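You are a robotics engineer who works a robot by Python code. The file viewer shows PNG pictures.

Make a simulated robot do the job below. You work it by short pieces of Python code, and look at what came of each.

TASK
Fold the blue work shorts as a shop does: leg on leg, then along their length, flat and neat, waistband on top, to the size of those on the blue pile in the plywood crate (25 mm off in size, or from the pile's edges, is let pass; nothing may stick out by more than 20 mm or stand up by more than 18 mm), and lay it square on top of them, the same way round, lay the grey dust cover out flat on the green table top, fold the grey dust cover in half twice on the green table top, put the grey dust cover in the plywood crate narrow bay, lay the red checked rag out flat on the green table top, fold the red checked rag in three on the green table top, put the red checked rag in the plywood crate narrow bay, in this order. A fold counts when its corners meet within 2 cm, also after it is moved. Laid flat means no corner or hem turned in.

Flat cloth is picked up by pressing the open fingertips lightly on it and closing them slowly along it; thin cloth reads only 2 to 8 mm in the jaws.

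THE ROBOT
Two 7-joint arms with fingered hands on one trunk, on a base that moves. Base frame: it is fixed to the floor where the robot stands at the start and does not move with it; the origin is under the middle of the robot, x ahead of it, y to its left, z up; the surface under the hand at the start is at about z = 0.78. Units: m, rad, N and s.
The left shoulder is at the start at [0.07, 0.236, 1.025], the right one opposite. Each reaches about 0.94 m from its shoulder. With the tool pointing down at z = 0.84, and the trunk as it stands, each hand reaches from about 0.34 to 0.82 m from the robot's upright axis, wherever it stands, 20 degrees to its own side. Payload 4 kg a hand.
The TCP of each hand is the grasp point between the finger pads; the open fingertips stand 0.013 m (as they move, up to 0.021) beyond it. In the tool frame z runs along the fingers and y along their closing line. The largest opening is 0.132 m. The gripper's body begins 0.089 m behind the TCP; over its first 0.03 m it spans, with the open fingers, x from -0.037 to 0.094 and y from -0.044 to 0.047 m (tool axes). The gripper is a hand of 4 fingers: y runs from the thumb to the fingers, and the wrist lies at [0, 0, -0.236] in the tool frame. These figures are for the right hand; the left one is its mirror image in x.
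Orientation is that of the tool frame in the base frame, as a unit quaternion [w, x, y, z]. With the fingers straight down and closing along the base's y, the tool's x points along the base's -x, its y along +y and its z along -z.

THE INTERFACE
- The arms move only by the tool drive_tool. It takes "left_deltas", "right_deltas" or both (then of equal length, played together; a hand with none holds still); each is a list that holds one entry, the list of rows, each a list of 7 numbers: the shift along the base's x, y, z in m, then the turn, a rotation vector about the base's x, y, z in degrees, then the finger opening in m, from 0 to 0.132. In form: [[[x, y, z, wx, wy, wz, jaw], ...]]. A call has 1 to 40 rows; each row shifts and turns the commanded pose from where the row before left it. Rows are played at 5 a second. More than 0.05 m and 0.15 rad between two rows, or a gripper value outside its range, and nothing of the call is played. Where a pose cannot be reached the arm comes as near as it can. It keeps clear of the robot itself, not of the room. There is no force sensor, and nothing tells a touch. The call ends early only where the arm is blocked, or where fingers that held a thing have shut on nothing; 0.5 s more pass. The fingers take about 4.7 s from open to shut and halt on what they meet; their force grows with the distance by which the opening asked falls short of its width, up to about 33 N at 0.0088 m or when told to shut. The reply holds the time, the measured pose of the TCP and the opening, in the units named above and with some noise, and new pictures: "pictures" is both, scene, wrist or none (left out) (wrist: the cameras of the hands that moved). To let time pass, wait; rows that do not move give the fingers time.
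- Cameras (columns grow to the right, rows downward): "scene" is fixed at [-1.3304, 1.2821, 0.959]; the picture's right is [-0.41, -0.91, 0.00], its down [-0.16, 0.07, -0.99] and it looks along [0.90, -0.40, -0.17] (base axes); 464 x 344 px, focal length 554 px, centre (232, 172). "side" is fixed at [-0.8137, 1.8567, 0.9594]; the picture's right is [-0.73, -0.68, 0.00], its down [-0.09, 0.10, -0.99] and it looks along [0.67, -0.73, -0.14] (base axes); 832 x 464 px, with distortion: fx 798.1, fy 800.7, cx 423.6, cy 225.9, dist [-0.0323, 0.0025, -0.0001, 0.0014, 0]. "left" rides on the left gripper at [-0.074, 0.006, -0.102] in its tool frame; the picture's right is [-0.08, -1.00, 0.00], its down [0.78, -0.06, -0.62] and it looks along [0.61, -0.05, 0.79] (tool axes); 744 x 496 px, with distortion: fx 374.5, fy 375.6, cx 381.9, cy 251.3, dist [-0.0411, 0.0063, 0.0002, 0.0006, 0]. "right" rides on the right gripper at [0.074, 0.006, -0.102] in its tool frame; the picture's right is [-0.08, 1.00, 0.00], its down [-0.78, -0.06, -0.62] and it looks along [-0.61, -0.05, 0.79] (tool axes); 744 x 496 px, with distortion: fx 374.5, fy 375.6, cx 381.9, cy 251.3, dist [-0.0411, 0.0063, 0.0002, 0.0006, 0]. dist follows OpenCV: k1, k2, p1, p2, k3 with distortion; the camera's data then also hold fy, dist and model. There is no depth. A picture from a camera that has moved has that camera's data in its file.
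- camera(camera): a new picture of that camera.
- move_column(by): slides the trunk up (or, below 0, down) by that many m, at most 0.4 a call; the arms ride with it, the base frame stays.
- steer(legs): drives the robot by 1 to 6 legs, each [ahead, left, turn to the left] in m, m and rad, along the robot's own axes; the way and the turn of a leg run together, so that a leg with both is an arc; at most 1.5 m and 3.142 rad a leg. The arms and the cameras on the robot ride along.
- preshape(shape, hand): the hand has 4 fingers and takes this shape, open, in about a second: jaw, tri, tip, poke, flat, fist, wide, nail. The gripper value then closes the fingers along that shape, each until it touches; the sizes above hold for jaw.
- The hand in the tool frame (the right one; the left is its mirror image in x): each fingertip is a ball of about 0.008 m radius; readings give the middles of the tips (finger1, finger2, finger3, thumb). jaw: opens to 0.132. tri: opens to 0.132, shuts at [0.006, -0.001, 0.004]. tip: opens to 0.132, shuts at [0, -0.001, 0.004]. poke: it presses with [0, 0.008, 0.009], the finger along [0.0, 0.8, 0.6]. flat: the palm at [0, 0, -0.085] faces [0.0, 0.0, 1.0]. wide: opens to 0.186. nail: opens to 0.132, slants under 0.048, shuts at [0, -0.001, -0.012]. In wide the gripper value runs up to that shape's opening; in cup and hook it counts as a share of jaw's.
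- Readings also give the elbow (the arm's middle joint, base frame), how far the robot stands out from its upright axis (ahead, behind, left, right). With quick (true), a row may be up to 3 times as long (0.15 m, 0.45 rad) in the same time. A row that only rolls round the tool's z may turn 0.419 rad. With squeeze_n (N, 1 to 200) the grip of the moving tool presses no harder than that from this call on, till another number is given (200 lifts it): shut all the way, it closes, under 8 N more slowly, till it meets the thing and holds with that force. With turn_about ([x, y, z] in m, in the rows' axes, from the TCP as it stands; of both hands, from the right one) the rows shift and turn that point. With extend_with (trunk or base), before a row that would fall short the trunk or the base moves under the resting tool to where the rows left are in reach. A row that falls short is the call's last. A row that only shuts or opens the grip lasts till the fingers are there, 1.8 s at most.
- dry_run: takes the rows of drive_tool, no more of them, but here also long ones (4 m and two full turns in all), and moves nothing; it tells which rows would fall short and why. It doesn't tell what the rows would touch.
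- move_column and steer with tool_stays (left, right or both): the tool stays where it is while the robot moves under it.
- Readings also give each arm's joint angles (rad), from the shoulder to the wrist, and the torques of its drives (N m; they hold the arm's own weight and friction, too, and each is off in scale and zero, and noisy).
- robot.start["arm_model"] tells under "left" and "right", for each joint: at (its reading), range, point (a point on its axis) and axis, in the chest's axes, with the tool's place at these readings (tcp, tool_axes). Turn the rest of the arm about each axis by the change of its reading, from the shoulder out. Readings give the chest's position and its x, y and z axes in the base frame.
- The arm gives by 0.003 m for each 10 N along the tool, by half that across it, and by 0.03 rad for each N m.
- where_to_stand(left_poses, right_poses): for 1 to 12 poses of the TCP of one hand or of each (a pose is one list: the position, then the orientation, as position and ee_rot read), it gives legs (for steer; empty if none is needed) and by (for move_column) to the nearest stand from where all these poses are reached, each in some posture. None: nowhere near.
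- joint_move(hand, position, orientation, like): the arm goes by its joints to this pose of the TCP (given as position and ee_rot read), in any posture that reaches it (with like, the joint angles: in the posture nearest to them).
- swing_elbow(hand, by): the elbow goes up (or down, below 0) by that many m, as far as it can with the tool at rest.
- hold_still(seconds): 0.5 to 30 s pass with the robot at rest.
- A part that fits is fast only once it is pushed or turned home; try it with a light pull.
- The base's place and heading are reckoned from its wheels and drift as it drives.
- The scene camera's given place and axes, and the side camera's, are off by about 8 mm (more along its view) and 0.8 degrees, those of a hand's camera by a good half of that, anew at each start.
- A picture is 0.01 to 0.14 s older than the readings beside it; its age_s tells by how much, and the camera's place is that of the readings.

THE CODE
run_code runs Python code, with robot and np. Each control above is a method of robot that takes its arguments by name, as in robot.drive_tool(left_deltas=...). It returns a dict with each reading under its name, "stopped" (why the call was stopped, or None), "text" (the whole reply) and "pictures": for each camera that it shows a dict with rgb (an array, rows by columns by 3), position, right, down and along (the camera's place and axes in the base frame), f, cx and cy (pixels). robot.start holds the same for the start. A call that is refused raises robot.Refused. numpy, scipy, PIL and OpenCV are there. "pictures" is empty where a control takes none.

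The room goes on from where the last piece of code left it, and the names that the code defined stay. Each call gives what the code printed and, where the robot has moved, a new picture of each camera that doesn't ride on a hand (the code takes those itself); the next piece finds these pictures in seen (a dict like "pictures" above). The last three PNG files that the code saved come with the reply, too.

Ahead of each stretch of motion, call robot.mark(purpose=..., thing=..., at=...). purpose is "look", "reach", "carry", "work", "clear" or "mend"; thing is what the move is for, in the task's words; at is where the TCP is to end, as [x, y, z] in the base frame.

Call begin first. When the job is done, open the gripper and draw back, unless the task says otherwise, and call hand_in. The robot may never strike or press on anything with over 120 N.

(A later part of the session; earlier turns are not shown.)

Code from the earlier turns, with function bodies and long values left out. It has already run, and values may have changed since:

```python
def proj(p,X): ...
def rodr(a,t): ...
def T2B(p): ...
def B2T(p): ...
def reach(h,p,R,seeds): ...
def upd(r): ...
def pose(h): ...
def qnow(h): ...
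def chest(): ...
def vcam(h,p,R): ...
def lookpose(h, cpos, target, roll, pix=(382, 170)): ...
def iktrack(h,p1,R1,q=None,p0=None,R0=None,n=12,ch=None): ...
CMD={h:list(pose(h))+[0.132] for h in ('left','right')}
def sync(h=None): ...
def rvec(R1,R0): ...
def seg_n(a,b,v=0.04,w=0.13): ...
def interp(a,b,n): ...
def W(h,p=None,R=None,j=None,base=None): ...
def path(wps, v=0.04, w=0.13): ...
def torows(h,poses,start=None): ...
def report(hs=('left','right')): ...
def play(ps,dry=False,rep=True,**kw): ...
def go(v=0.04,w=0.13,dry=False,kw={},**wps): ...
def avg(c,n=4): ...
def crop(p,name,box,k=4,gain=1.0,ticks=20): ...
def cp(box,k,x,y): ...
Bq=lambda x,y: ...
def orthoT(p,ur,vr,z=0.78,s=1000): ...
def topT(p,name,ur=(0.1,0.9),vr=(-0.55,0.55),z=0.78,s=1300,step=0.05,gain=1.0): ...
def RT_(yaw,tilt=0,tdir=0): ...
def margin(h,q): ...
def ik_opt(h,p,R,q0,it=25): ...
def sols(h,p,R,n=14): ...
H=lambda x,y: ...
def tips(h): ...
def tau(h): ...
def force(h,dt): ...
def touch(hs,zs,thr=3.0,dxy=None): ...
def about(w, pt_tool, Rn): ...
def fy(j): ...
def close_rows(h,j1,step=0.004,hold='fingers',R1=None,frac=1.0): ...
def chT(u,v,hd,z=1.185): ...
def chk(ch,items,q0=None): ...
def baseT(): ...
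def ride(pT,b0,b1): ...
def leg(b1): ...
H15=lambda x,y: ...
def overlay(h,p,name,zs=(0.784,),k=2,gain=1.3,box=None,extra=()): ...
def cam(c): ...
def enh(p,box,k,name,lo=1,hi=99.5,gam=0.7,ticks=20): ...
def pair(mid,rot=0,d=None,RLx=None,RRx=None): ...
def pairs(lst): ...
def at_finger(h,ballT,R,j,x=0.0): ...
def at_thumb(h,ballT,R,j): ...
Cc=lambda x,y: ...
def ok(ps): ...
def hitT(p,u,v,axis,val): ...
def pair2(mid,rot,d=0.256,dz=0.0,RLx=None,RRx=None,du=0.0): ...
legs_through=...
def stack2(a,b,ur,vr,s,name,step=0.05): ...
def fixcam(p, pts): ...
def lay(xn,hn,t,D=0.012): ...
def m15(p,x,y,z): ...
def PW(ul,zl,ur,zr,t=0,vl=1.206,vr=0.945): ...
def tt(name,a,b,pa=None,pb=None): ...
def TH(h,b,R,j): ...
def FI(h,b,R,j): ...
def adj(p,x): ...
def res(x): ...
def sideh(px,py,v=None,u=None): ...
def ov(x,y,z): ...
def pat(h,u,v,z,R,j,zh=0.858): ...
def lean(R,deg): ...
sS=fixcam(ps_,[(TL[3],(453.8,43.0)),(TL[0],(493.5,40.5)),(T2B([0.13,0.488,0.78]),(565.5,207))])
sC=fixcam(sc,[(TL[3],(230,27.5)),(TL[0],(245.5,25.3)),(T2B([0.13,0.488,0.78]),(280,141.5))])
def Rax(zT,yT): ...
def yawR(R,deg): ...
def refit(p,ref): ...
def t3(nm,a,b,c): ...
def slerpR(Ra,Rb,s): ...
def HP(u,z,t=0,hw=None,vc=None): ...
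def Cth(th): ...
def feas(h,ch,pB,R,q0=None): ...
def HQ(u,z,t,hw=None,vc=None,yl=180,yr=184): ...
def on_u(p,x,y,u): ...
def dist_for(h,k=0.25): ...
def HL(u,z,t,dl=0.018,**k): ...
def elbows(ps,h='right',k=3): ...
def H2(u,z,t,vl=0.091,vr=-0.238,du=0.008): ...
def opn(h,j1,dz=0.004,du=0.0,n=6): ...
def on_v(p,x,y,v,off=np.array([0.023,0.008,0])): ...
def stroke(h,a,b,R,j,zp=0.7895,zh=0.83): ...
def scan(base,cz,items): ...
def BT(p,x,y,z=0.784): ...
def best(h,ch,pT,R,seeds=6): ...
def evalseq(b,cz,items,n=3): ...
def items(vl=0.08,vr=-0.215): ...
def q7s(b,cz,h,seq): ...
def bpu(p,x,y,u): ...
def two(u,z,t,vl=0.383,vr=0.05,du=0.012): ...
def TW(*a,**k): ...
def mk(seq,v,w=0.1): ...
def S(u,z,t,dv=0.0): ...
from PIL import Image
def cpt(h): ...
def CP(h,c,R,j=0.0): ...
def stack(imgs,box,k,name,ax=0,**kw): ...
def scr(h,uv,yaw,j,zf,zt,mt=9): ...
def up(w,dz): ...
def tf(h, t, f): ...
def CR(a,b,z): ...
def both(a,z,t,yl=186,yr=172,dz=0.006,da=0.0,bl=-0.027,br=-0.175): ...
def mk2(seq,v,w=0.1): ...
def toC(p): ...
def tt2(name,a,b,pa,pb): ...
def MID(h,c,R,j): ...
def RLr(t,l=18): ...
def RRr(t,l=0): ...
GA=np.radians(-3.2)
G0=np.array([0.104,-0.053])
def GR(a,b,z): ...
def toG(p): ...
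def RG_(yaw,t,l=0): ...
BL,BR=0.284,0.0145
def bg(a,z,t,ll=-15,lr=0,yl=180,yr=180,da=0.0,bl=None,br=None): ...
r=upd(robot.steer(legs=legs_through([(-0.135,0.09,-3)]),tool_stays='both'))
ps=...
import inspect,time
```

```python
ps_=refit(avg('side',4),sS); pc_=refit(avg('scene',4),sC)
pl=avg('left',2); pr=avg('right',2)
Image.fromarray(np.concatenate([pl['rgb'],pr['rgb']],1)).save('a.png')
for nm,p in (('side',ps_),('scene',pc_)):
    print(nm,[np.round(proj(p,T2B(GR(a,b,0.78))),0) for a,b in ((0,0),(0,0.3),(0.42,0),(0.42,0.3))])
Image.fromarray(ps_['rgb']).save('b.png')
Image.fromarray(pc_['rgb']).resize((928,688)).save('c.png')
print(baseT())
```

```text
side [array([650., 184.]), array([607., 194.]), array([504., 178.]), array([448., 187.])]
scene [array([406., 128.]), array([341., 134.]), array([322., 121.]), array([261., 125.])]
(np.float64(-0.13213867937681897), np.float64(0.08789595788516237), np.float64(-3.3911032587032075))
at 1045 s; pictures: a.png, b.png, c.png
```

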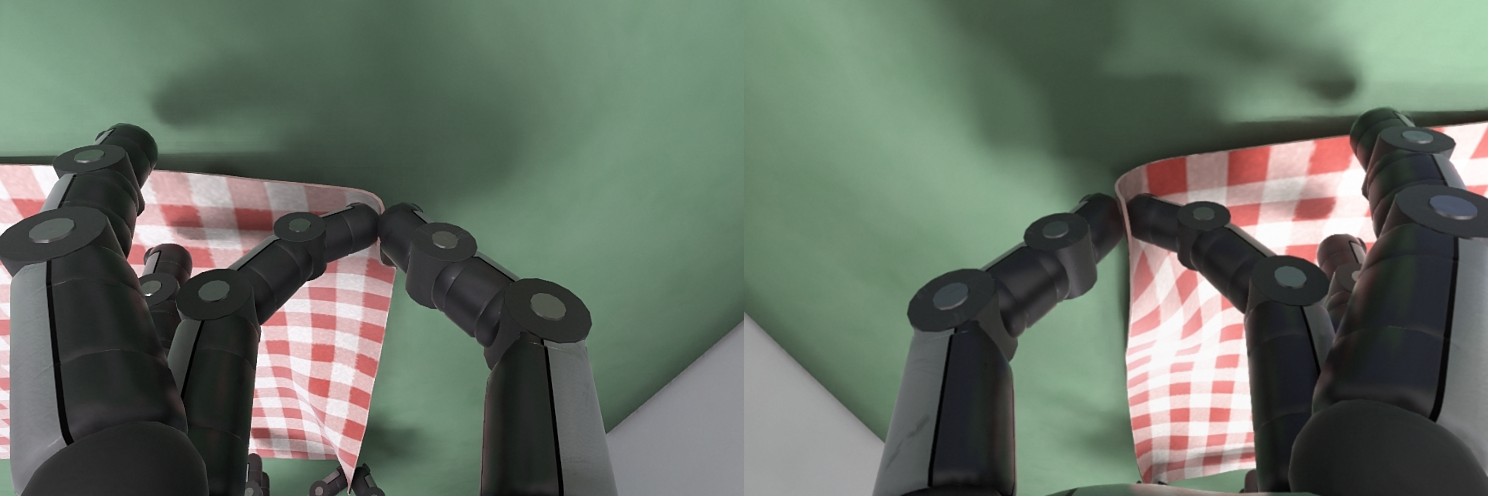

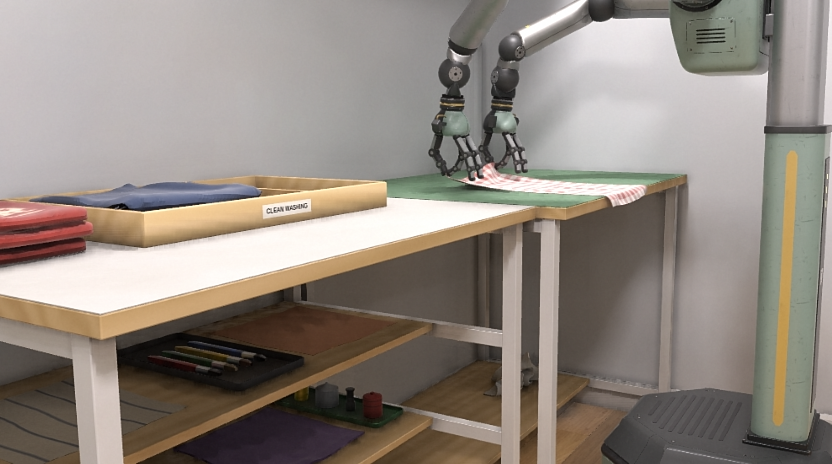

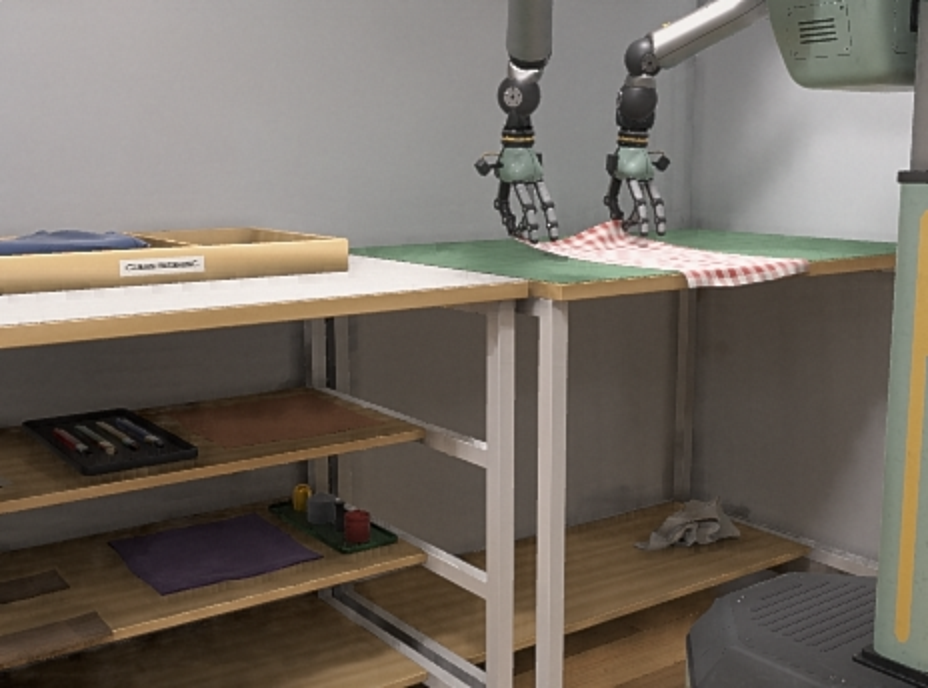

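```python
ps_=refit(avg('side',6),sS); pc_=refit(avg('scene',6),sC)
enh(ps_,(430,140,680,220),5,'a.png',gam=1.0)
enh(pc_,(245,100,425,155),7,'b.png',gam=1.0)
```

```text
at 1045 s; pictures: a.png, b.png
```

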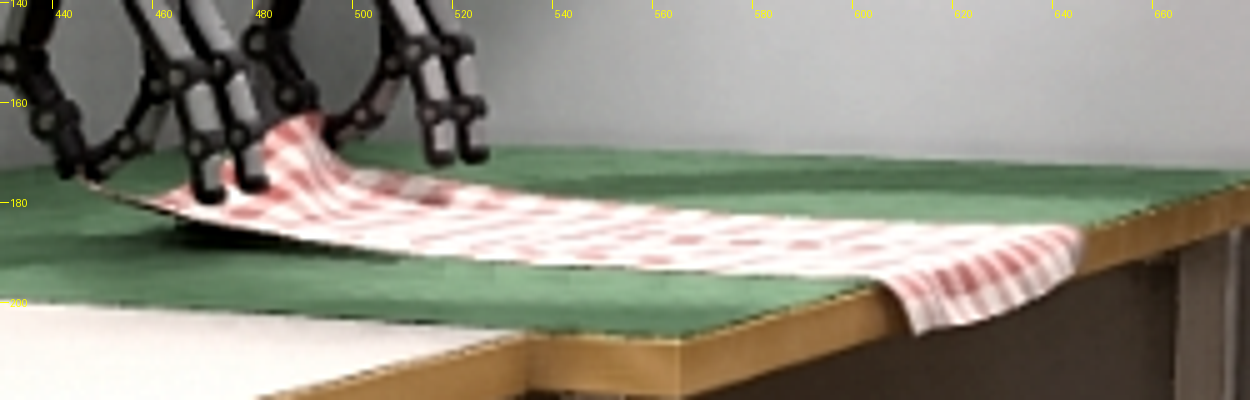

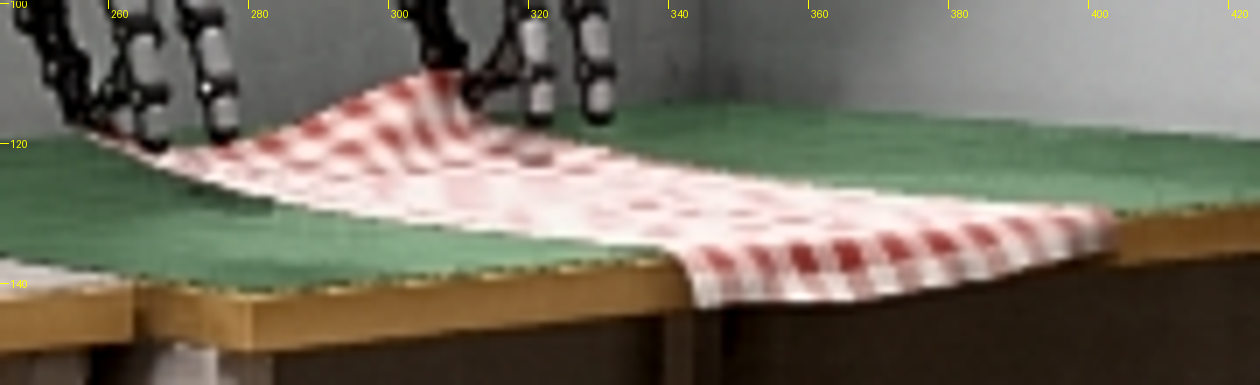

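```python
seq=[bg(0.43,0.812,5,ll=-4),bg(0.452,0.804,4,ll=-4)]
ps=mk2(seq,[0.012,0.012])
print(ok(ps),elbows(ps).min())
print([ (h,np.round(toG(B2T(cpt(h))),3)) for h in CMD])
```

```text
every row is in reach
left fingertips at the last pose, as now bent (base frame): [[0.437, 0.325, 0.797], [0.511, 0.313, 0.804], [0.444, 0.279, 0.8], [0.526, 0.315, 0.806]]
right fingertips at the last pose, as now bent (base frame): [[0.481, 0.013, 0.798], [0.549, 0.046, 0.805], [0.475, 0.059, 0.799], [0.565, 0.049, 0.806]]
True -0.189
[('left', array([-0.107,  0.045,  0.003])), ('right', array([-0.107,  0.045,  0.003]))]
at 1045 s; pictures: scene, side
```

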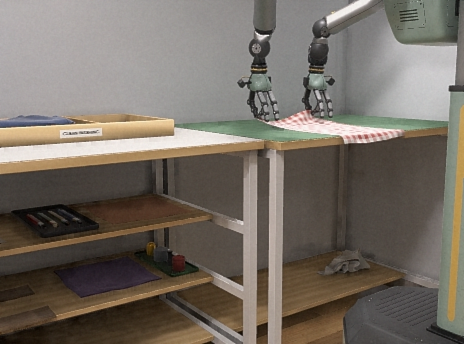

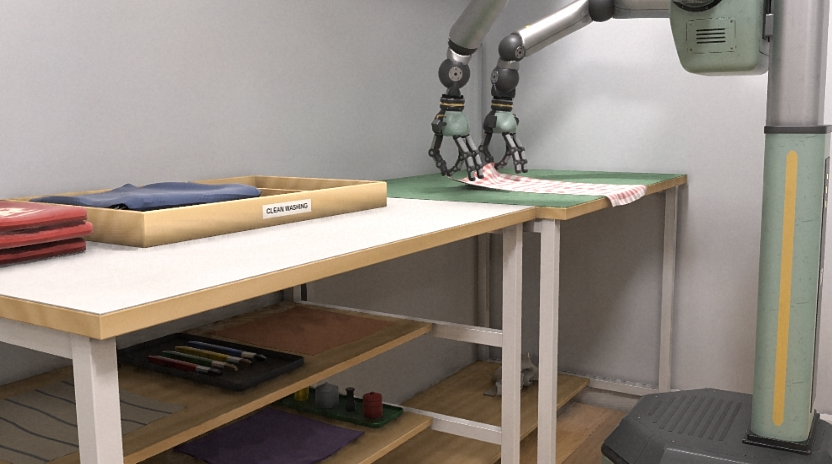

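```python
robot.mark(purpose='work',thing='red checked rag',at=list(map(float,seq[-1][0][0])))
play(ps)
ps_=refit(avg('side',6),sS); pc_=refit(avg('scene',6),sC)
enh(ps_,(410,140,660,220),5,'a.png',gam=1.0)
enh(pc_,(235,100,415,155),7,'b.png',gam=1.0)
pl=avg('left',2); pr=avg('right',2)
Image.fromarray(np.concatenate([pl['rgb'],pr['rgb']],1)).save('c.png')
```

```text
left pos [0.5174 0.3133 0.8079] T [0.5688 0.2058 0.8079] err [-0.3 -0.4  1.1] roterr [ 0.1 -0.3  0.1] jaw 0.004 q [ 1.6   0.19 -2.2   0.88 -0.96  0.39 -0.73] elbowT [0.29 0.34 1.23]
right pos [0.555  0.0464 0.8086] T [ 0.5533 -0.0632  0.8086] err [-0.4  0.4  1.4] roterr [-0.  -0.3  0.1] jaw 0.0036 q [ 1.58  0.02 -2.23  0.75 -1.03  0.4  -0.7 ] elbowT [ 0.27 -0.16  1.22]
t 1046.8 base [-0.152, 0.0589, 0.14] chest [-0.1469, 0.0603, 1.2372]
at 1047 s; pictures: scene, side, a.png, b.png, c.png
```

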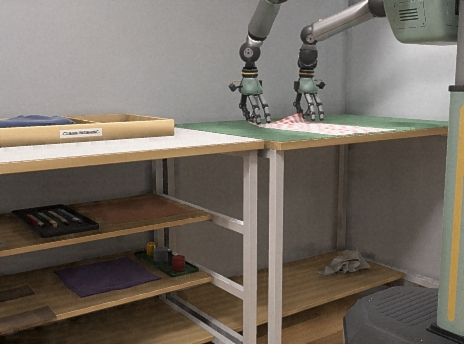

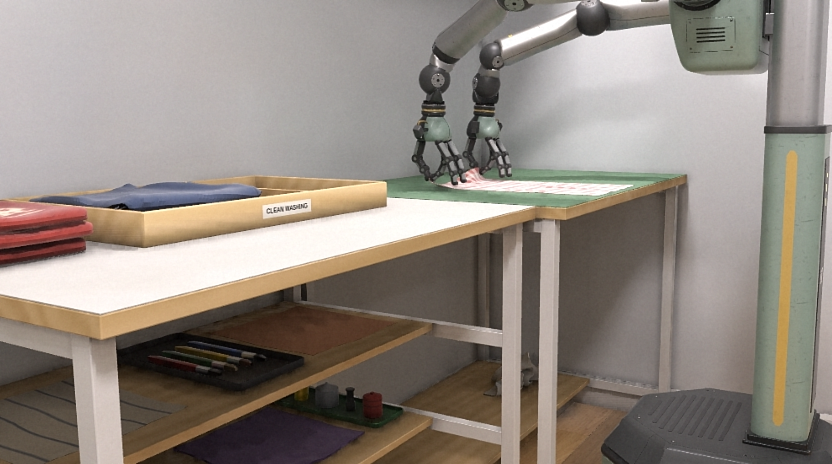

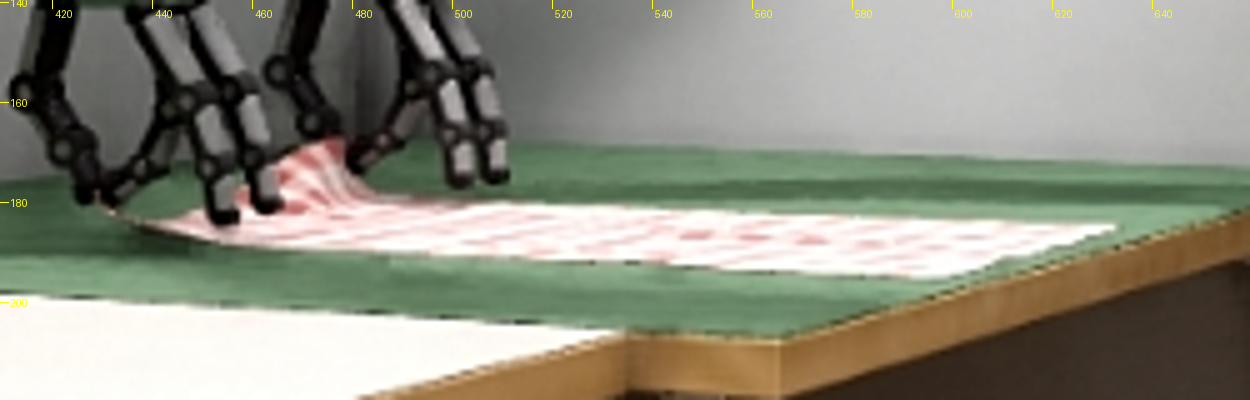

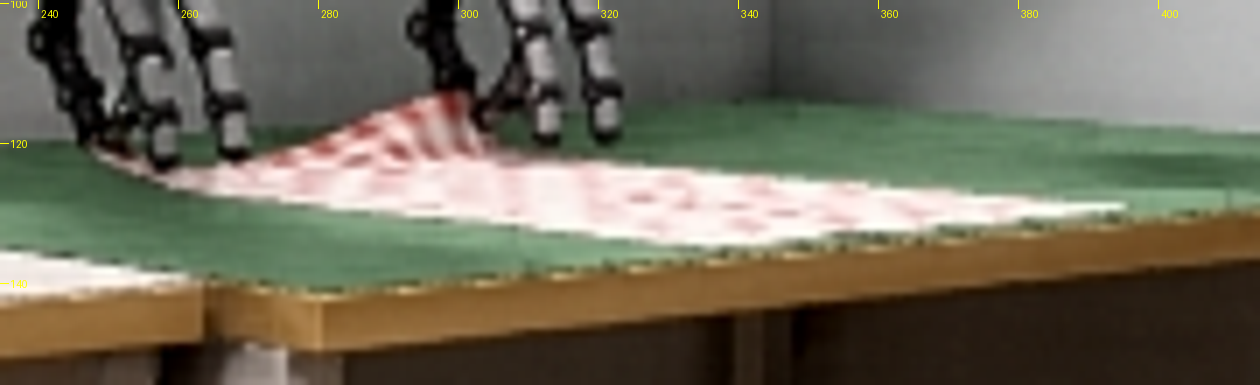

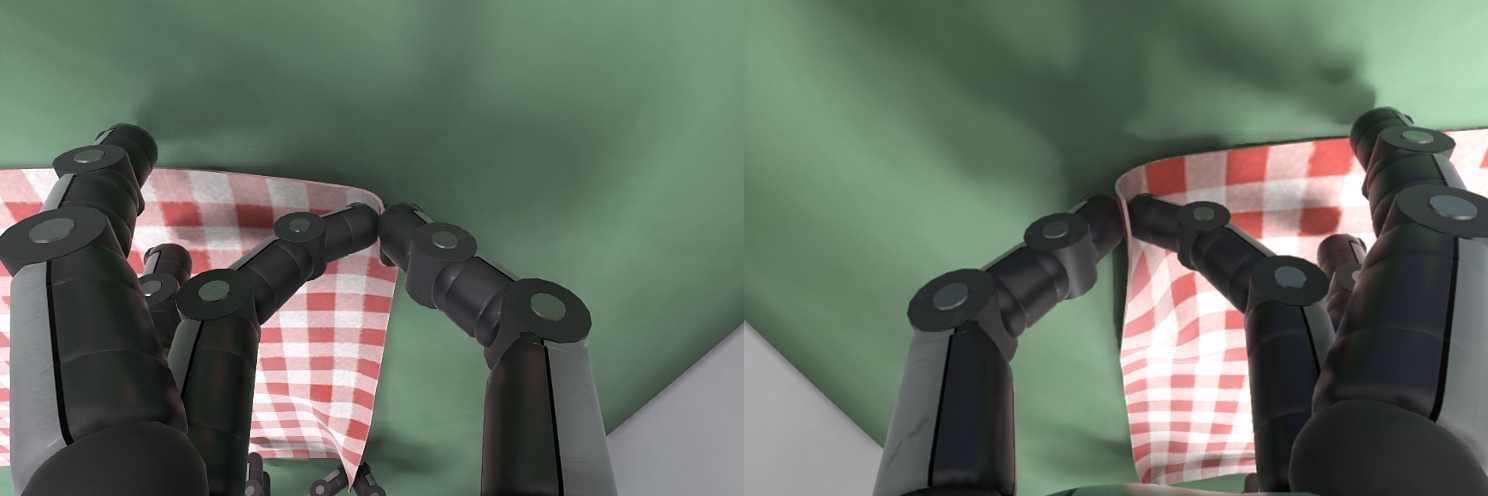

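```python
ps={}
for h in ('left','right'):
    rows=close_rows(h,0.045,0.005,hold='fingers')
    n=len(rows)
    rows=[(p+np.array([0,0,0.012*max(0,(i+1-3))/(n-3)]),R,j) for i,(p,R,j) in enumerate(rows)]
    ps[h]=rows
save={h:list(CMD[h]) for h in CMD}
for h in ps: CMD[h]=list(ps[h][-1])
e={'left':[MID('left',GR(0.46,BL,0.85),RG_(180,5,-4),0.058),MID('left',GR(0.38,BL+0.01,0.93),RG_(180,10,0),0.058)],
   'right':[MID('right',GR(0.46,BR,0.85),RG_(180,5,0),0.058),MID('right',GR(0.38,BR-0.01,0.93),RG_(180,10,0),0.058)]}
p2=path(e,v=[0.015,0.03])
for h in CMD: CMD[h]=save[h]
ps={h:ps[h]+p2[h] for h in ps}
print(ok(ps),elbows(ps).min(),len(ps['left']))
```

```text
every row is in reach
left fingertips at the last pose, as now bent (base frame): [[0.367, 0.325, 0.919], [0.44, 0.313, 0.932], [0.373, 0.28, 0.918], [0.454, 0.315, 0.935]]
right fingertips at the last pose, as now bent (base frame): [[0.414, -0.006, 0.918], [0.48, 0.027, 0.932], [0.407, 0.04, 0.919], [0.496, 0.029, 0.935]]
True -0.26 16
at 1047 s; pictures: scene, side
```

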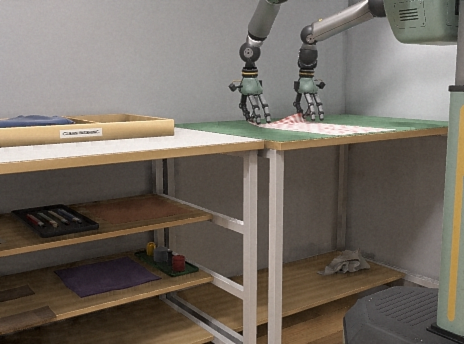

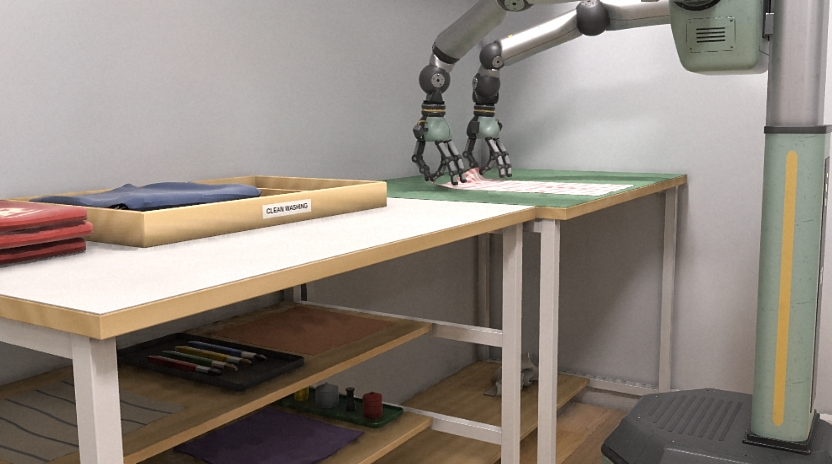

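```python
robot.mark(purpose='clear',thing='red checked rag',at=list(map(float,ps['left'][-1][0])))
k=12
play({h:ps[h][:k] for h in ps})
rest={h:ps[h][k:] for h in ps}
ps_=refit(avg('side',6),sS); pc_=refit(avg('scene',6),sC)
enh(ps_,(410,140,660,220),5,'a.png',gam=1.0)
enh(pc_,(235,100,415,155),7,'b.png',gam=1.0)
pl=avg('left',2); pr=avg('right',2)
Image.fromarray(np.concatenate([pl['rgb'],pr['rgb']],1)).save('c.png')
```

```text
left pos [0.5263 0.3152 0.8561] T [0.5779 0.206  0.8561] err [0.  0.7 1.2] roterr [0.1 0.  0. ] jaw 0.056 q [ 1.66  0.21 -2.14  0.9  -1.06  0.39 -0.78] elbowT [0.29 0.35 1.25]
right pos [0.5638 0.0487 0.8553] T [ 0.5624 -0.0627  0.8553] err [-0.5  1.3  0.4] roterr [-0.  -0.   0.1] jaw 0.0556 q [ 1.65  0.04 -2.2   0.78 -1.09  0.42 -0.72] elbowT [ 0.27 -0.16  1.25]
t 1049.7 base [-0.1521, 0.0589, 0.14] chest [-0.147, 0.0604, 1.2363]
at 1050 s; pictures: scene, side, a.png, b.png, c.png
```

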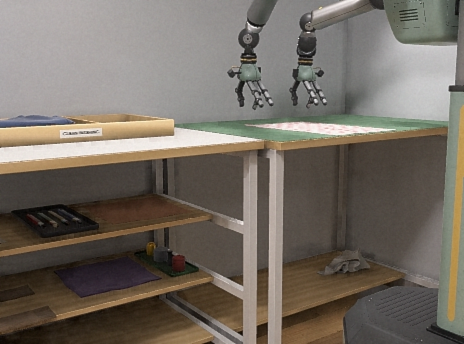

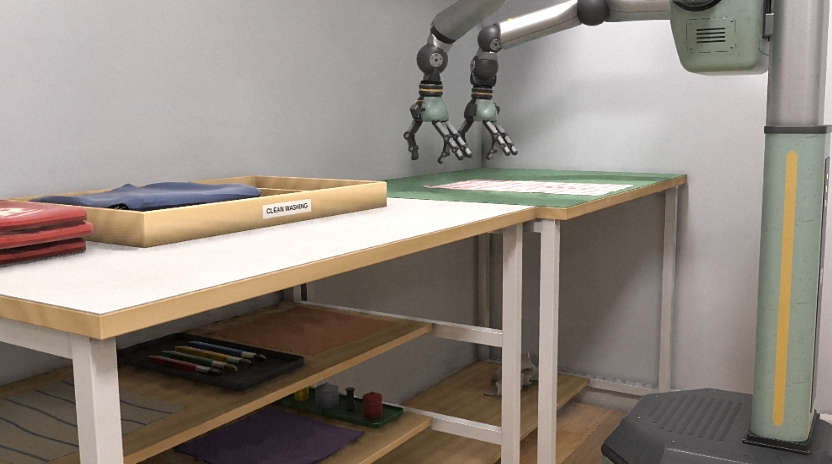

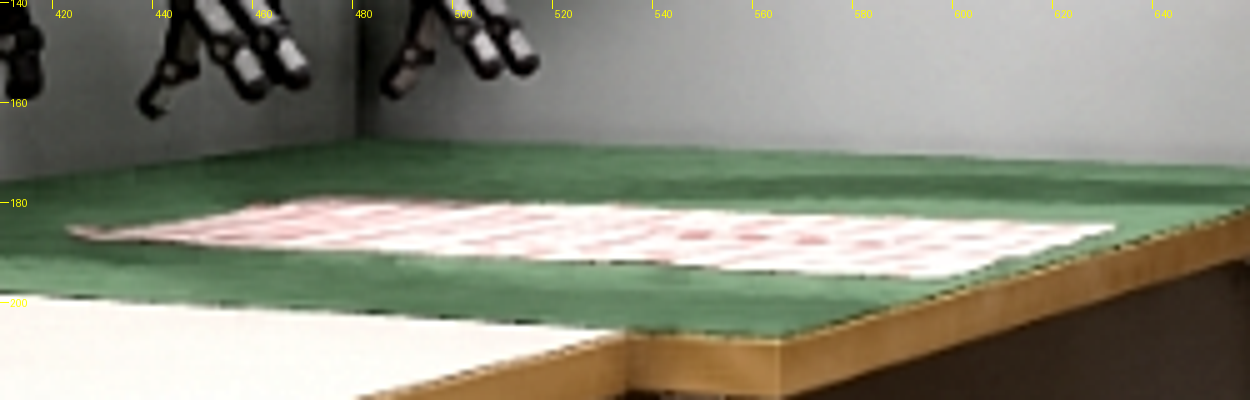

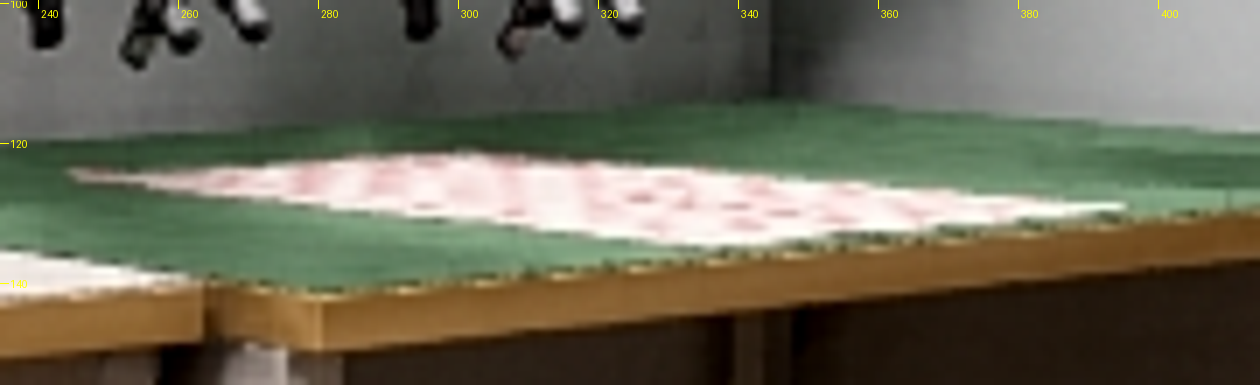

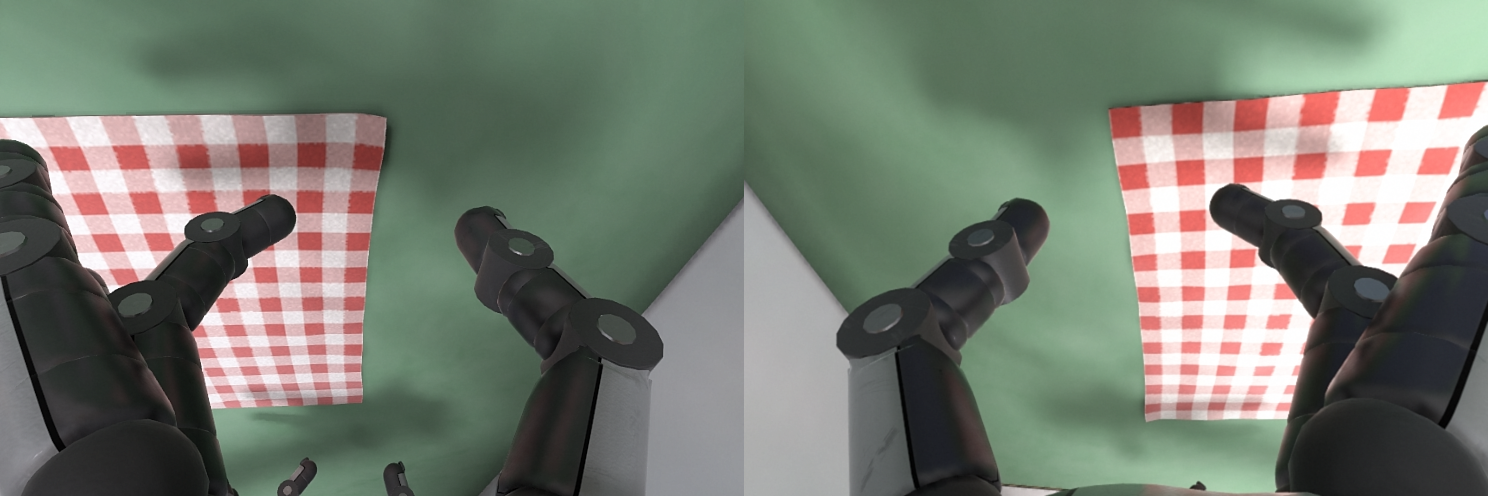

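```python
pl=avg('left',4); pr=avg('right',4)
def mont(items,name,k=8,r=30):
    o=[]
    for p,(x,y) in items:
        enh(p,(int(x-r),int(y-r),int(x+r),int(y+r)),k,'_t.png',gam=1.0,ticks=10); o.append(np.array(Image.open('_t.png')))
    import os; os.remove('_t.png')
    Image.fromarray(np.concatenate(o,1)).save(name)
mont([(pl,(386,117)),(pr,(402,420)),(pl,(362,402)),(pr,(366,109))],'a.png',k=6)
```

```text
at 1050 s; pictures: a.png
```

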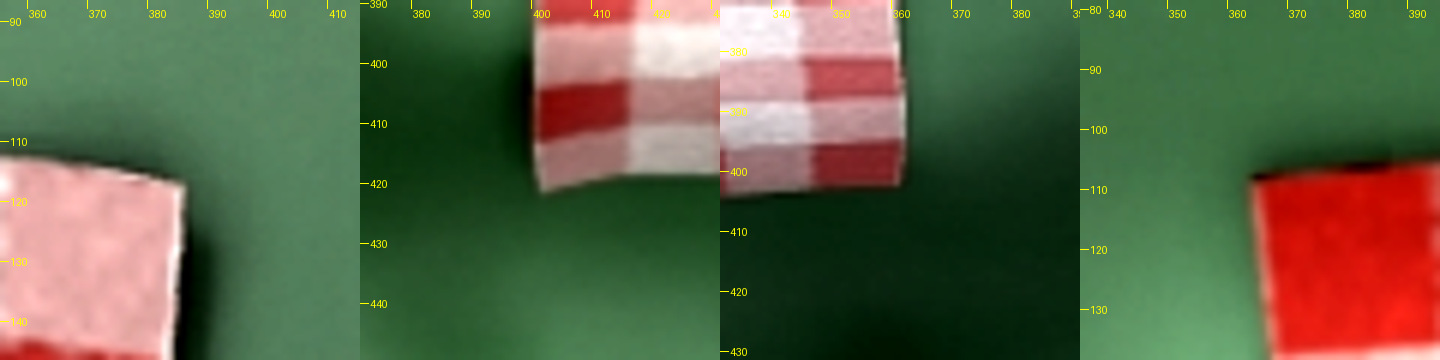

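```python
X1=tt('FL',(385.7,117.2),(400.2,421)); X2=tt('FR',(361.3,402),(363.7,108))
print(np.round(toG(B2T(X1)),4),np.round(toG(B2T(X2)),4))
X3=tt('mid FL2',(357.5,112.6),(414.5,418))
```

```text
FL [0.588 0.214 0.78 ] [array([1.2, 0.1]), array([ 0.6, -0.1])]
FR [ 0.574 -0.078  0.777] [array([1.8, 0.2]), array([ 3.8, -0.3])]
[0.468 0.294 0.78 ] [0.471 0.001 0.777]
mid FL2 [0.574 0.215 0.776] [array([0.8, 0.1]), array([ 0.4, -0. ])]
at 1050 s; pictures: none, as the robot has not moved
```

```python
def items(wl):
    return {'left':[(GR(a,0.284,z),RG_(180,t,0)) for a,z,t in wl],'right':[(GR(a,0.014,z),RG_(180,t,0)) for a,z,t in wl]}
wl=[(0.02,0.80,40),(-0.025,0.77,40),(-0.01,0.80,40),(0.0,1.05,45),(-0.05,1.23,55),(0.2,1.1,45),(0.36,0.92,40),(0.15,0.80,35),(0.27,0.80,5)]
for u in (-0.37,-0.34):
    for cz in (1.235,1.15,1.08):
        scan((u,0.105,-3.3),cz,items(wl))
```

```text
(-0.37, 0.105, -3.3) 1.235 
    l ['0.000/0.39', '0.000/0.33', '0.000/0.30', '0.025/0.03', '0.124/0.03', '0.000/0.18', '0.000/0.60', '0.000/0.64', '0.000/0.34']
    r ['0.000/0.34/-0.31', '0.000/0.38/-0.35', '0.000/0.33/-0.35', '0.016/0.03/-0.22', '0.118/0.03/-0.19', '0.000/0.19/-0.12', '0.000/0.54/-0.18', '0.000/0.70/-0.25', '0.000/0.27/-0.11']
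(-0.37, 0.105, -3.3) 1.15 
    l ['0.000/0.23', '0.000/0.16', '0.000/0.14', '0.011/0.03', '0.000/0.04', '0.000/0.35', '0.000/0.54', '0.000/0.45', '0.005/0.03']
    r ['0.000/0.27/-0.25', '0.000/0.20/-0.19', '0.000/0.19/-0.21', '0.000/0.03/-0.27', '0.000/0.08/-0.30', '0.000/0.37/-0.27', '0.000/0.52/-0.20', '0.000/0.42/-0.29', '0.010/0.03/-0.08']
(-0.37, 0.105, -3.3) 1.08 
    l ['0.000/0.12', '0.001/0.03', '0.000/0.03', '0.000/0.07', '0.012/0.03', '0.000/0.32', '0.000/0.48', '0.000/0.40', '0.004/0.03']
    r ['0.000/0.17/-0.24', '0.000/0.07/-0.18', '0.000/0.08/-0.21', '0.000/0.12/-0.29', '0.003/0.03/-0.30', '0.000/0.33/-0.26', '0.000/0.46/-0.19', '0.000/0.39/-0.29', '0.009/0.03/-0.08']
(-0.34, 0.105, -3.3) 1.235 
    l ['0.000/0.32', '0.000/0.27', '0.000/0.23', '0.052/0.03', '0.151/0.03', '0.000/0.13', '0.000/0.62', '0.000/0.68', '0.000/0.40']
    r ['0.000/0.25/-0.27', '0.000/0.10/-0.21', '0.000/0.15/-0.20', '0.028/0.03/-0.23', '0.044/0.03/-0.26', '0.000/0.36/-0.28', '0.000/0.60/-0.23', '0.000/0.51/-0.31', '0.000/0.08/-0.09']
(-0.34, 0.105, -3.3) 1.15 
    l ['0.000/0.14', '0.000/0.09', '0.000/0.06', '0.033/0.03', '0.010/0.03', '0.000/0.33', '0.000/0.52', '0.000/0.42', '0.000/0.33']
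    r ['0.000/0.18/-0.21', '0.000/0.13/-0.13', '0.000/0.10/-0.16', '0.020/0.03/-0.28', '0.000/0.04/-0.30', '0.000/0.34/-0.28', '0.000/0.50/-0.23', '0.000/0.40/-0.30', '0.000/0.26/-0.12']
(-0.34, 0.105, -3.3) 1.08 
    l ['0.000/0.03', '0.022/0.03', '0.022/0.03', '0.010/0.03', '0.029/0.03', '0.000/0.30', '0.000/0.47', '0.000/0.38', '0.000/0.28']
    r ['0.000/0.07/-0.21', '0.009/0.03/-0.18', '0.010/0.03/-0.21', '0.000/0.03/-0.29', '0.020/0.03/-0.32', '0.000/0.31/-0.27', '0.000/0.45/-0.22', '0.000/0.38/-0.29', '0.000/0.23/-0.12']
at 1050 s; pictures: none, as the robot has not moved
```

```python
def items(wl):
    return {'left':[(GR(a,0.284,z),RG_(180,t,-l)) for a,z,t,l in wl],'right':[(GR(a,0.014,z),RG_(180,t,l)) for a,z,t,l in wl]}
wl=[(0.02,0.80,40,0),(-0.025,0.77,40,0),(0.0,0.92,45,5),(-0.01,1.05,55,15),(-0.035,1.15,65,20),(-0.05,1.22,70,20),(0.1,1.14,60,10),(0.25,1.0,50,0),(0.35,0.90,50,0),(0.15,0.80,35,0)]
for u in (-0.42,-0.45):
    for cz in (1.235,1.16):
        scan((u,0.11,-3.3),cz,items(wl))
```

```text
(-0.42, 0.11, -3.3) 1.235 
    l ['0.000/0.52', '0.000/0.45', '0.000/0.22', '0.010/0.03', '0.057/0.03', '0.064/0.03', '0.000/0.32', '0.000/0.61', '0.000/0.68', '0.000/0.61']
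    r ['0.000/0.52/-0.32', '0.000/0.50/-0.34', '0.000/0.26/-0.30', '0.002/0.03/-0.33', '0.046/0.03/-0.29', '0.053/0.03/-0.27', '0.000/0.35/-0.32', '0.000/0.58/-0.27', '0.000/0.60/-0.19', '0.000/0.57/-0.28']
(-0.42, 0.11, -3.3) 1.16 
    l ['0.000/0.39', '0.000/0.32', '0.000/0.14', '0.014/0.03', '0.040/0.03', '0.034/0.03', '0.000/0.35', '0.000/0.51', '0.000/0.72', '0.000/0.49']
    r ['0.000/0.36/-0.29', '0.000/0.29/-0.27', '0.000/0.17/-0.28', '0.006/0.03/-0.34', '0.031/0.03/-0.32', '0.024/0.03/-0.32', '0.000/0.35/-0.32', '0.000/0.49/-0.27', '0.000/0.63/-0.20', '0.000/0.46/-0.28']
(-0.45, 0.11, -3.3) 1.235 
    l ['0.000/0.61', '0.000/0.53', '0.000/0.31', '0.000/0.08', '0.030/0.03', '0.041/0.03', '0.000/0.42', '0.000/0.65', '0.000/0.43', '0.000/0.63']
    r ['0.000/0.58/-0.32', '0.000/0.58/-0.34', '0.000/0.35/-0.32', '0.000/0.11/-0.33', '0.020/0.03/-0.31', '0.030/0.03/-0.29', '0.000/0.43/-0.32', '0.000/0.62/-0.26', '0.000/0.36/-0.13', '0.000/0.63/-0.25']
(-0.45, 0.11, -3.3) 1.16 
    l ['0.000/0.44', '0.000/0.40', '0.000/0.23', '0.000/0.07', '0.016/0.03', '0.014/0.03', '0.000/0.39', '0.000/0.54', '0.000/0.59', '0.000/0.50']
    r ['0.000/0.40/-0.29', '0.000/0.36/-0.29', '0.000/0.27/-0.30', '0.000/0.10/-0.33', '0.007/0.03/-0.33', '0.004/0.03/-0.32', '0.000/0.38/-0.32', '0.000/0.52/-0.25', '0.000/0.49/-0.15', '0.000/0.47/-0.27']
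at 1050 s; pictures: none, as the robot has not moved
```

```python
t0=time.time()
def best(base,cz,a,z,tl=(10,20,30,40,50),ls=(0,15,30,45),q0=None):
    ch=chT(*base,cz); out=[]
    for t in tl:
        row=[]
        for l in ls:
            q,e,m=feas('left',ch,T2B(GR(a,0.284,z)),RG_(180,t,-l),q0)
            row.append(f"{e:.3f}/{m:.2f}")
        print('   tilt',t,row)
ch=chT(-0.42,0.11,-3.3,1.2)
q0,e,m=feas('left',ch,T2B(GR(0,0.284,0.92)),RG_(180,40,-5),None); print(np.round(q0,2),e,m)
for cz in (1.235,1.16):
    for a,z in ((-0.01,1.05),(-0.05,1.21)):
        print(cz,a,z); best((-0.42,0.11,-3.3),cz,a,z,q0=q0)
print(time.time()-t0)
```

```text
[ 1.89  0.7  -2.05  2.31 -1.1  -0.69 -0.03] 0.0001835457547761777 0.20822753969078223
1.235 -0.01 1.05
   tilt 10 ['0.000/0.33', '0.000/0.39', '0.000/0.49', '0.000/0.50']
   tilt 20 ['0.000/0.33', '0.000/0.35', '0.000/0.34', '0.000/0.35']
   tilt 30 ['0.000/0.25', '0.000/0.22', '0.000/0.21', '0.000/0.22']
   tilt 40 ['0.000/0.14', '0.000/0.10', '0.000/0.09', '0.000/0.11']
   tilt 50 ['0.000/0.05', '0.002/0.03', '0.006/0.03', '0.002/0.03']
1.235 -0.05 1.21
   tilt 10 ['0.000/0.23', '0.000/0.28', '0.000/0.35', '0.000/0.46']
   tilt 20 ['0.000/0.22', '0.000/0.27', '0.000/0.34', '0.000/0.31']
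   tilt 30 ['0.000/0.21', '0.000/0.25', '0.000/0.20', '0.000/0.17']
   tilt 40 ['0.000/0.15', '0.000/0.10', '0.000/0.06', '0.000/0.03']
   tilt 50 ['0.003/0.03', '0.012/0.03', '0.021/0.03', '0.028/0.03']
1.16 -0.01 1.05
   tilt 10 ['0.000/0.30', '0.000/0.35', '0.000/0.43', '0.000/0.52']
   tilt 20 ['0.000/0.30', '0.000/0.35', '0.000/0.38', '0.000/0.37']
   tilt 30 ['0.000/0.29', '0.000/0.26', '0.000/0.23', '0.000/0.22']
   tilt 40 ['0.000/0.16', '0.000/0.13', '0.000/0.10', '0.000/0.10']
   tilt 50 ['0.000/0.05', '0.002/0.03', '0.007/0.03', '0.010/0.03']
1.16 -0.05 1.21
   tilt 10 ['0.000/0.16', '0.000/0.22', '0.000/0.29', '0.000/0.41']
   tilt 20 ['0.000/0.16', '0.000/0.21', '0.000/0.29', '0.000/0.43']
   tilt 30 ['0.000/0.15', '0.000/0.20', '0.000/0.28', '0.000/0.29']
   tilt 40 ['0.000/0.14', '0.000/0.19', '0.000/0.21', '0.000/0.15']
   tilt 50 ['0.000/0.13', '0.000/0.12', '0.000/0.07', '0.002/0.03']
1.2953412532806396
at 1050 s; pictures: none, as the robot has not moved
```

```python
robot.mark(purpose='reach',thing='red checked rag',at=list(map(float,T2B(GR(0.02,0.284,0.80)))))
legs=legs_through([(-0.40,0.108,-3.3)]); print(legs)
r=upd(robot.steer(legs=legs)); print(r['stopped']); sync()
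report(); print(baseT())
pl=avg('left',4); pr=avg('right',4)
Image.fromarray(np.concatenate([pl['rgb'],pr['rgb']],1)).save('c.png')
ps_=refit(avg('side',6),sS); pc_=refit(avg('scene',6),sC)
enh(ps_,(410,140,660,220),5,'a.png',gam=1.0)
```

```text
[[-0.2683938314318841, 0.004311290028440414, 0.0015900518236671535]]
None
left pos [0.2587 0.281  0.8555] T [0.3087 0.2249 0.8555] err [0. 0. 0.] roterr [0. 0. 0.] jaw 0.0572 q [ 1.66  0.21 -2.14  0.9  -1.06  0.39 -0.78] elbowT [0.02 0.36 1.25]
right pos [0.2964 0.0145 0.8556] T [ 0.2935 -0.0439  0.8556] err [0. 0. 0.] roterr [0. 0. 0.] jaw 0.0572 q [ 1.65  0.04 -2.2   0.78 -1.09  0.42 -0.73] elbowT [-0.   -0.14  1.25]
t 1052.2 base [-0.4218, 0.0208, 0.134] chest [-0.4147, 0.0266, 1.2365]
(np.float64(-0.40144873146242943), np.float64(0.10734321593471201), np.float64(-3.413804549779478))
at 1052 s; pictures: scene, side, c.png, a.png
```

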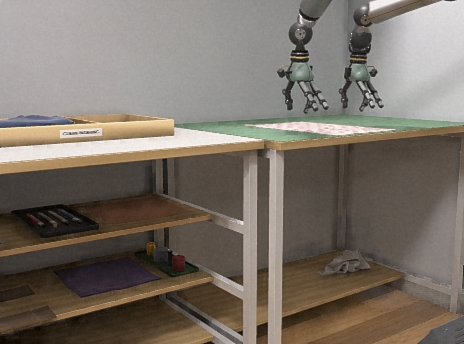

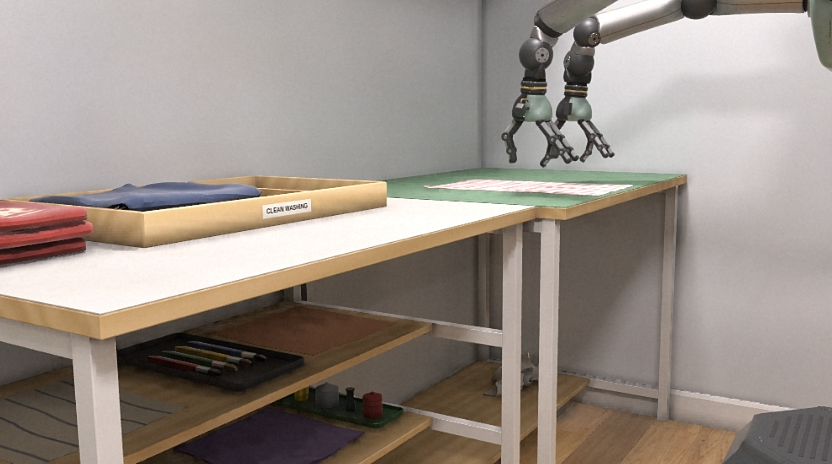

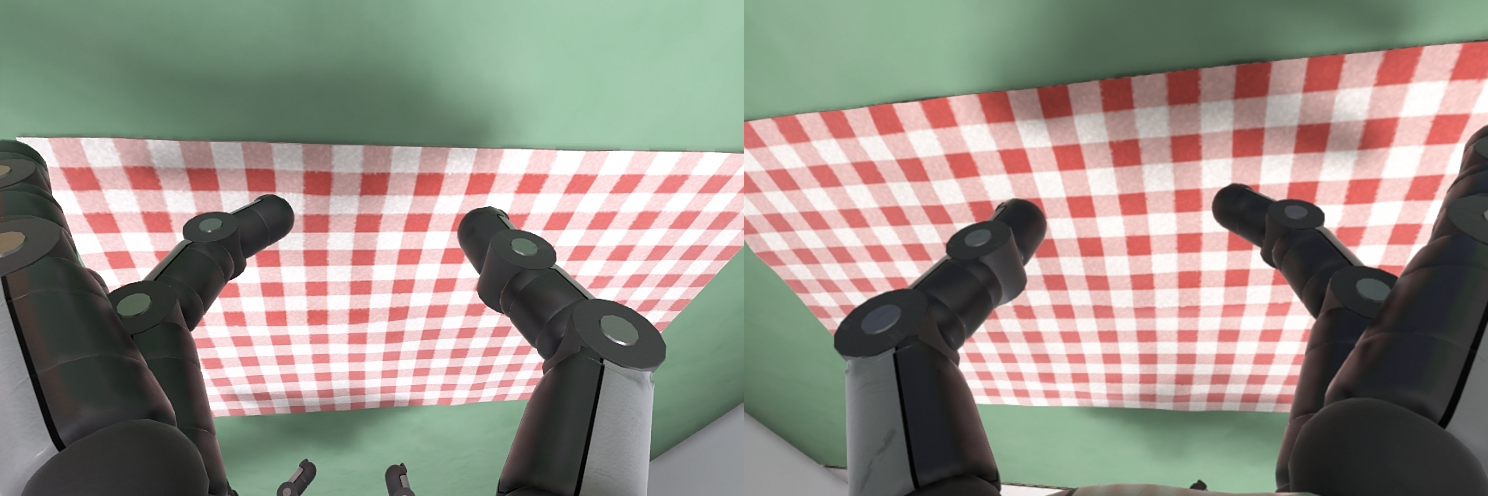

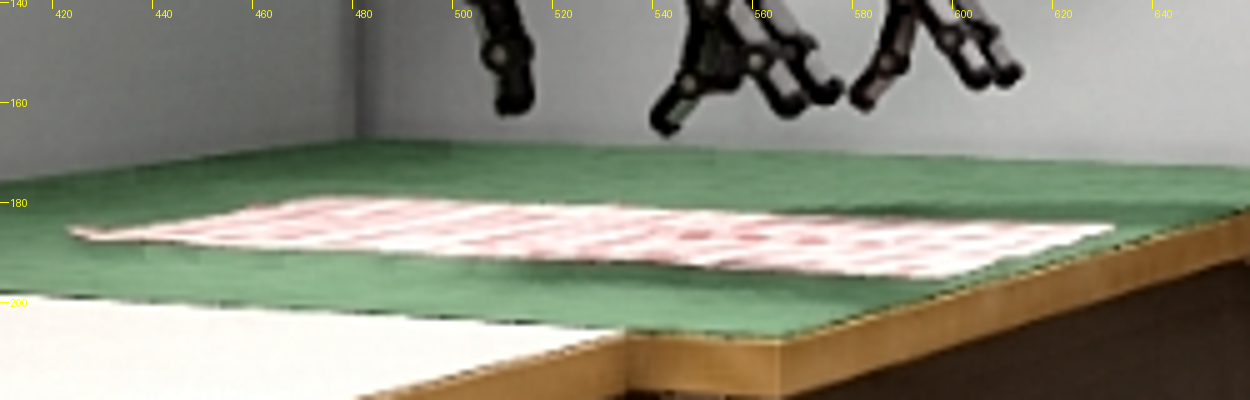

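```python
print([toG(BT(pl,x,y,0.779)) for x,y in ((17,137),(200,141),(400,146),(700,152))])
print([toG(BT(pr,x,y,0.779)) for x,y in ((10,121),(300,88),(700,45))])
R40=RG_(180,40,0)
e={h:[TH(h,GR(0.035,b,0.85),R40,0.058)] for h,b in (('left',0.284),('right',0.016))}
ps=path(e,v=0.035,w=0.12)
lowest=[min((p+R@np.array([0,yy,0.005]))[2] for yy in (0.037,0.10)) for p,R,j in ps['left']]
aa=[toG(B2T(p+R@np.array([0,0.10,0.005])))[0] for p,R,j in ps['left']]
print(np.round(lowest,3),aa)
print(ok(ps),elbows(ps).min())
```

```text
[array([0.026, 0.283, 0.779]), array([0.109, 0.283, 0.779]), array([0.206, 0.284, 0.779]), array([0.374, 0.289, 0.779])]
[array([ 0.399, -0.002,  0.779]), array([ 0.232, -0.006,  0.779]), array([ 0.059, -0.016,  0.779])]
[0.827 0.813 0.799 0.785 0.772 0.76 ] [np.float64(0.061), np.float64(0.033), np.float64(0.005), np.float64(-0.021), np.float64(-0.046), np.float64(-0.071)]
every row is in reach
left fingertips at the last pose, as now bent (base frame): [[-0.013, 0.26, 0.772], [0.05, 0.246, 0.801], [-0.008, 0.215, 0.771], [0.106, 0.254, 0.85]]
right fingertips at the last pose, as now bent (base frame): [[0.031, -0.05, 0.771], [0.088, -0.019, 0.8], [0.024, -0.004, 0.771], [0.144, -0.011, 0.849]]
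True -0.287
at 1052 s; pictures: scene, side
```

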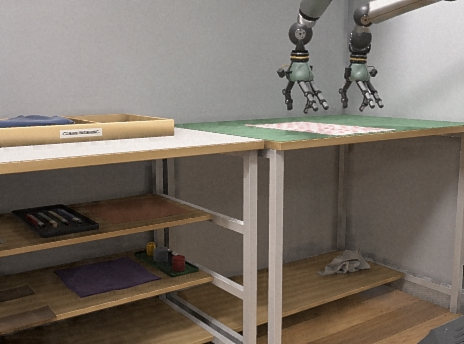

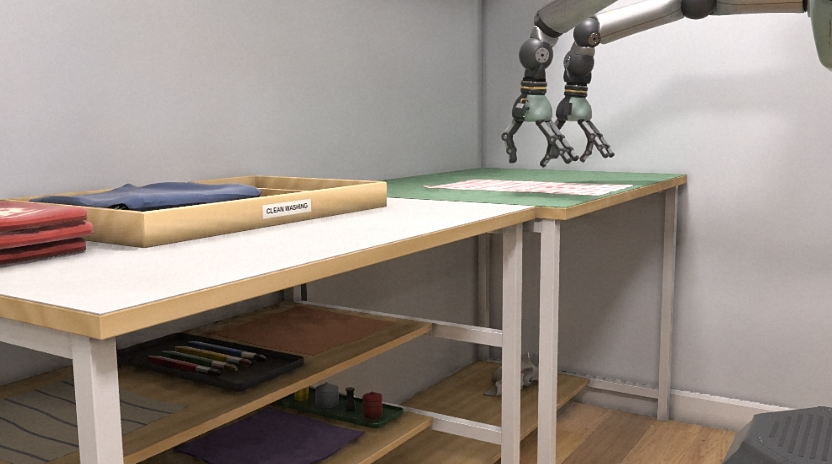

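```python
e={h:[TH(h,GR(0.12,b,0.868),RG_(180,20,0),0.058),TH(h,GR(0.03,b,0.85),R40,0.058)] for h,b in (('left',0.268),('right',-0.002))}
ps=path(e,v=0.035,w=0.12)
print([(toG(B2T(p+R@np.array([0,0.10,-0.008])))[[0,2]]) for p,R,j in ps['left']])
play(ps)
pl=avg('left',4); pr=avg('right',4)
Image.fromarray(np.concatenate([pl['rgb'],pr['rgb']],1)).save('c.png')
```

```text
[array([0.062, 0.849]), array([0.036, 0.843]), array([0.011, 0.837]), array([-0.015,  0.831]), array([-0.039,  0.81 ]), array([-0.062,  0.789]), array([-0.084,  0.769])]
left pos [0.0718 0.2333 0.8283] T [0.1161 0.2147 0.8283] err [-0.7 -0.1  0.7] roterr [-0.2  0.1  0.1] jaw 0.0572 q [ 1.62  0.5  -2.19  2.14 -1.02 -0.97 -0.01] elbowT [0.   0.46 1.23]
right pos [ 0.1104 -0.0329  0.8286] T [ 0.1018 -0.0539  0.8286] err [-0.1  1.   1. ] roterr [ 0.  -0.   0.2] jaw 0.0572 q [ 1.59  0.5  -2.15  2.13 -1.04 -0.98 -0.04] elbowT [-0.04 -0.29  1.23]
t 1054.7 base [-0.4218, 0.0208, 0.134] chest [-0.4158, 0.0262, 1.2368]
at 1055 s; pictures: scene, side, c.png
```

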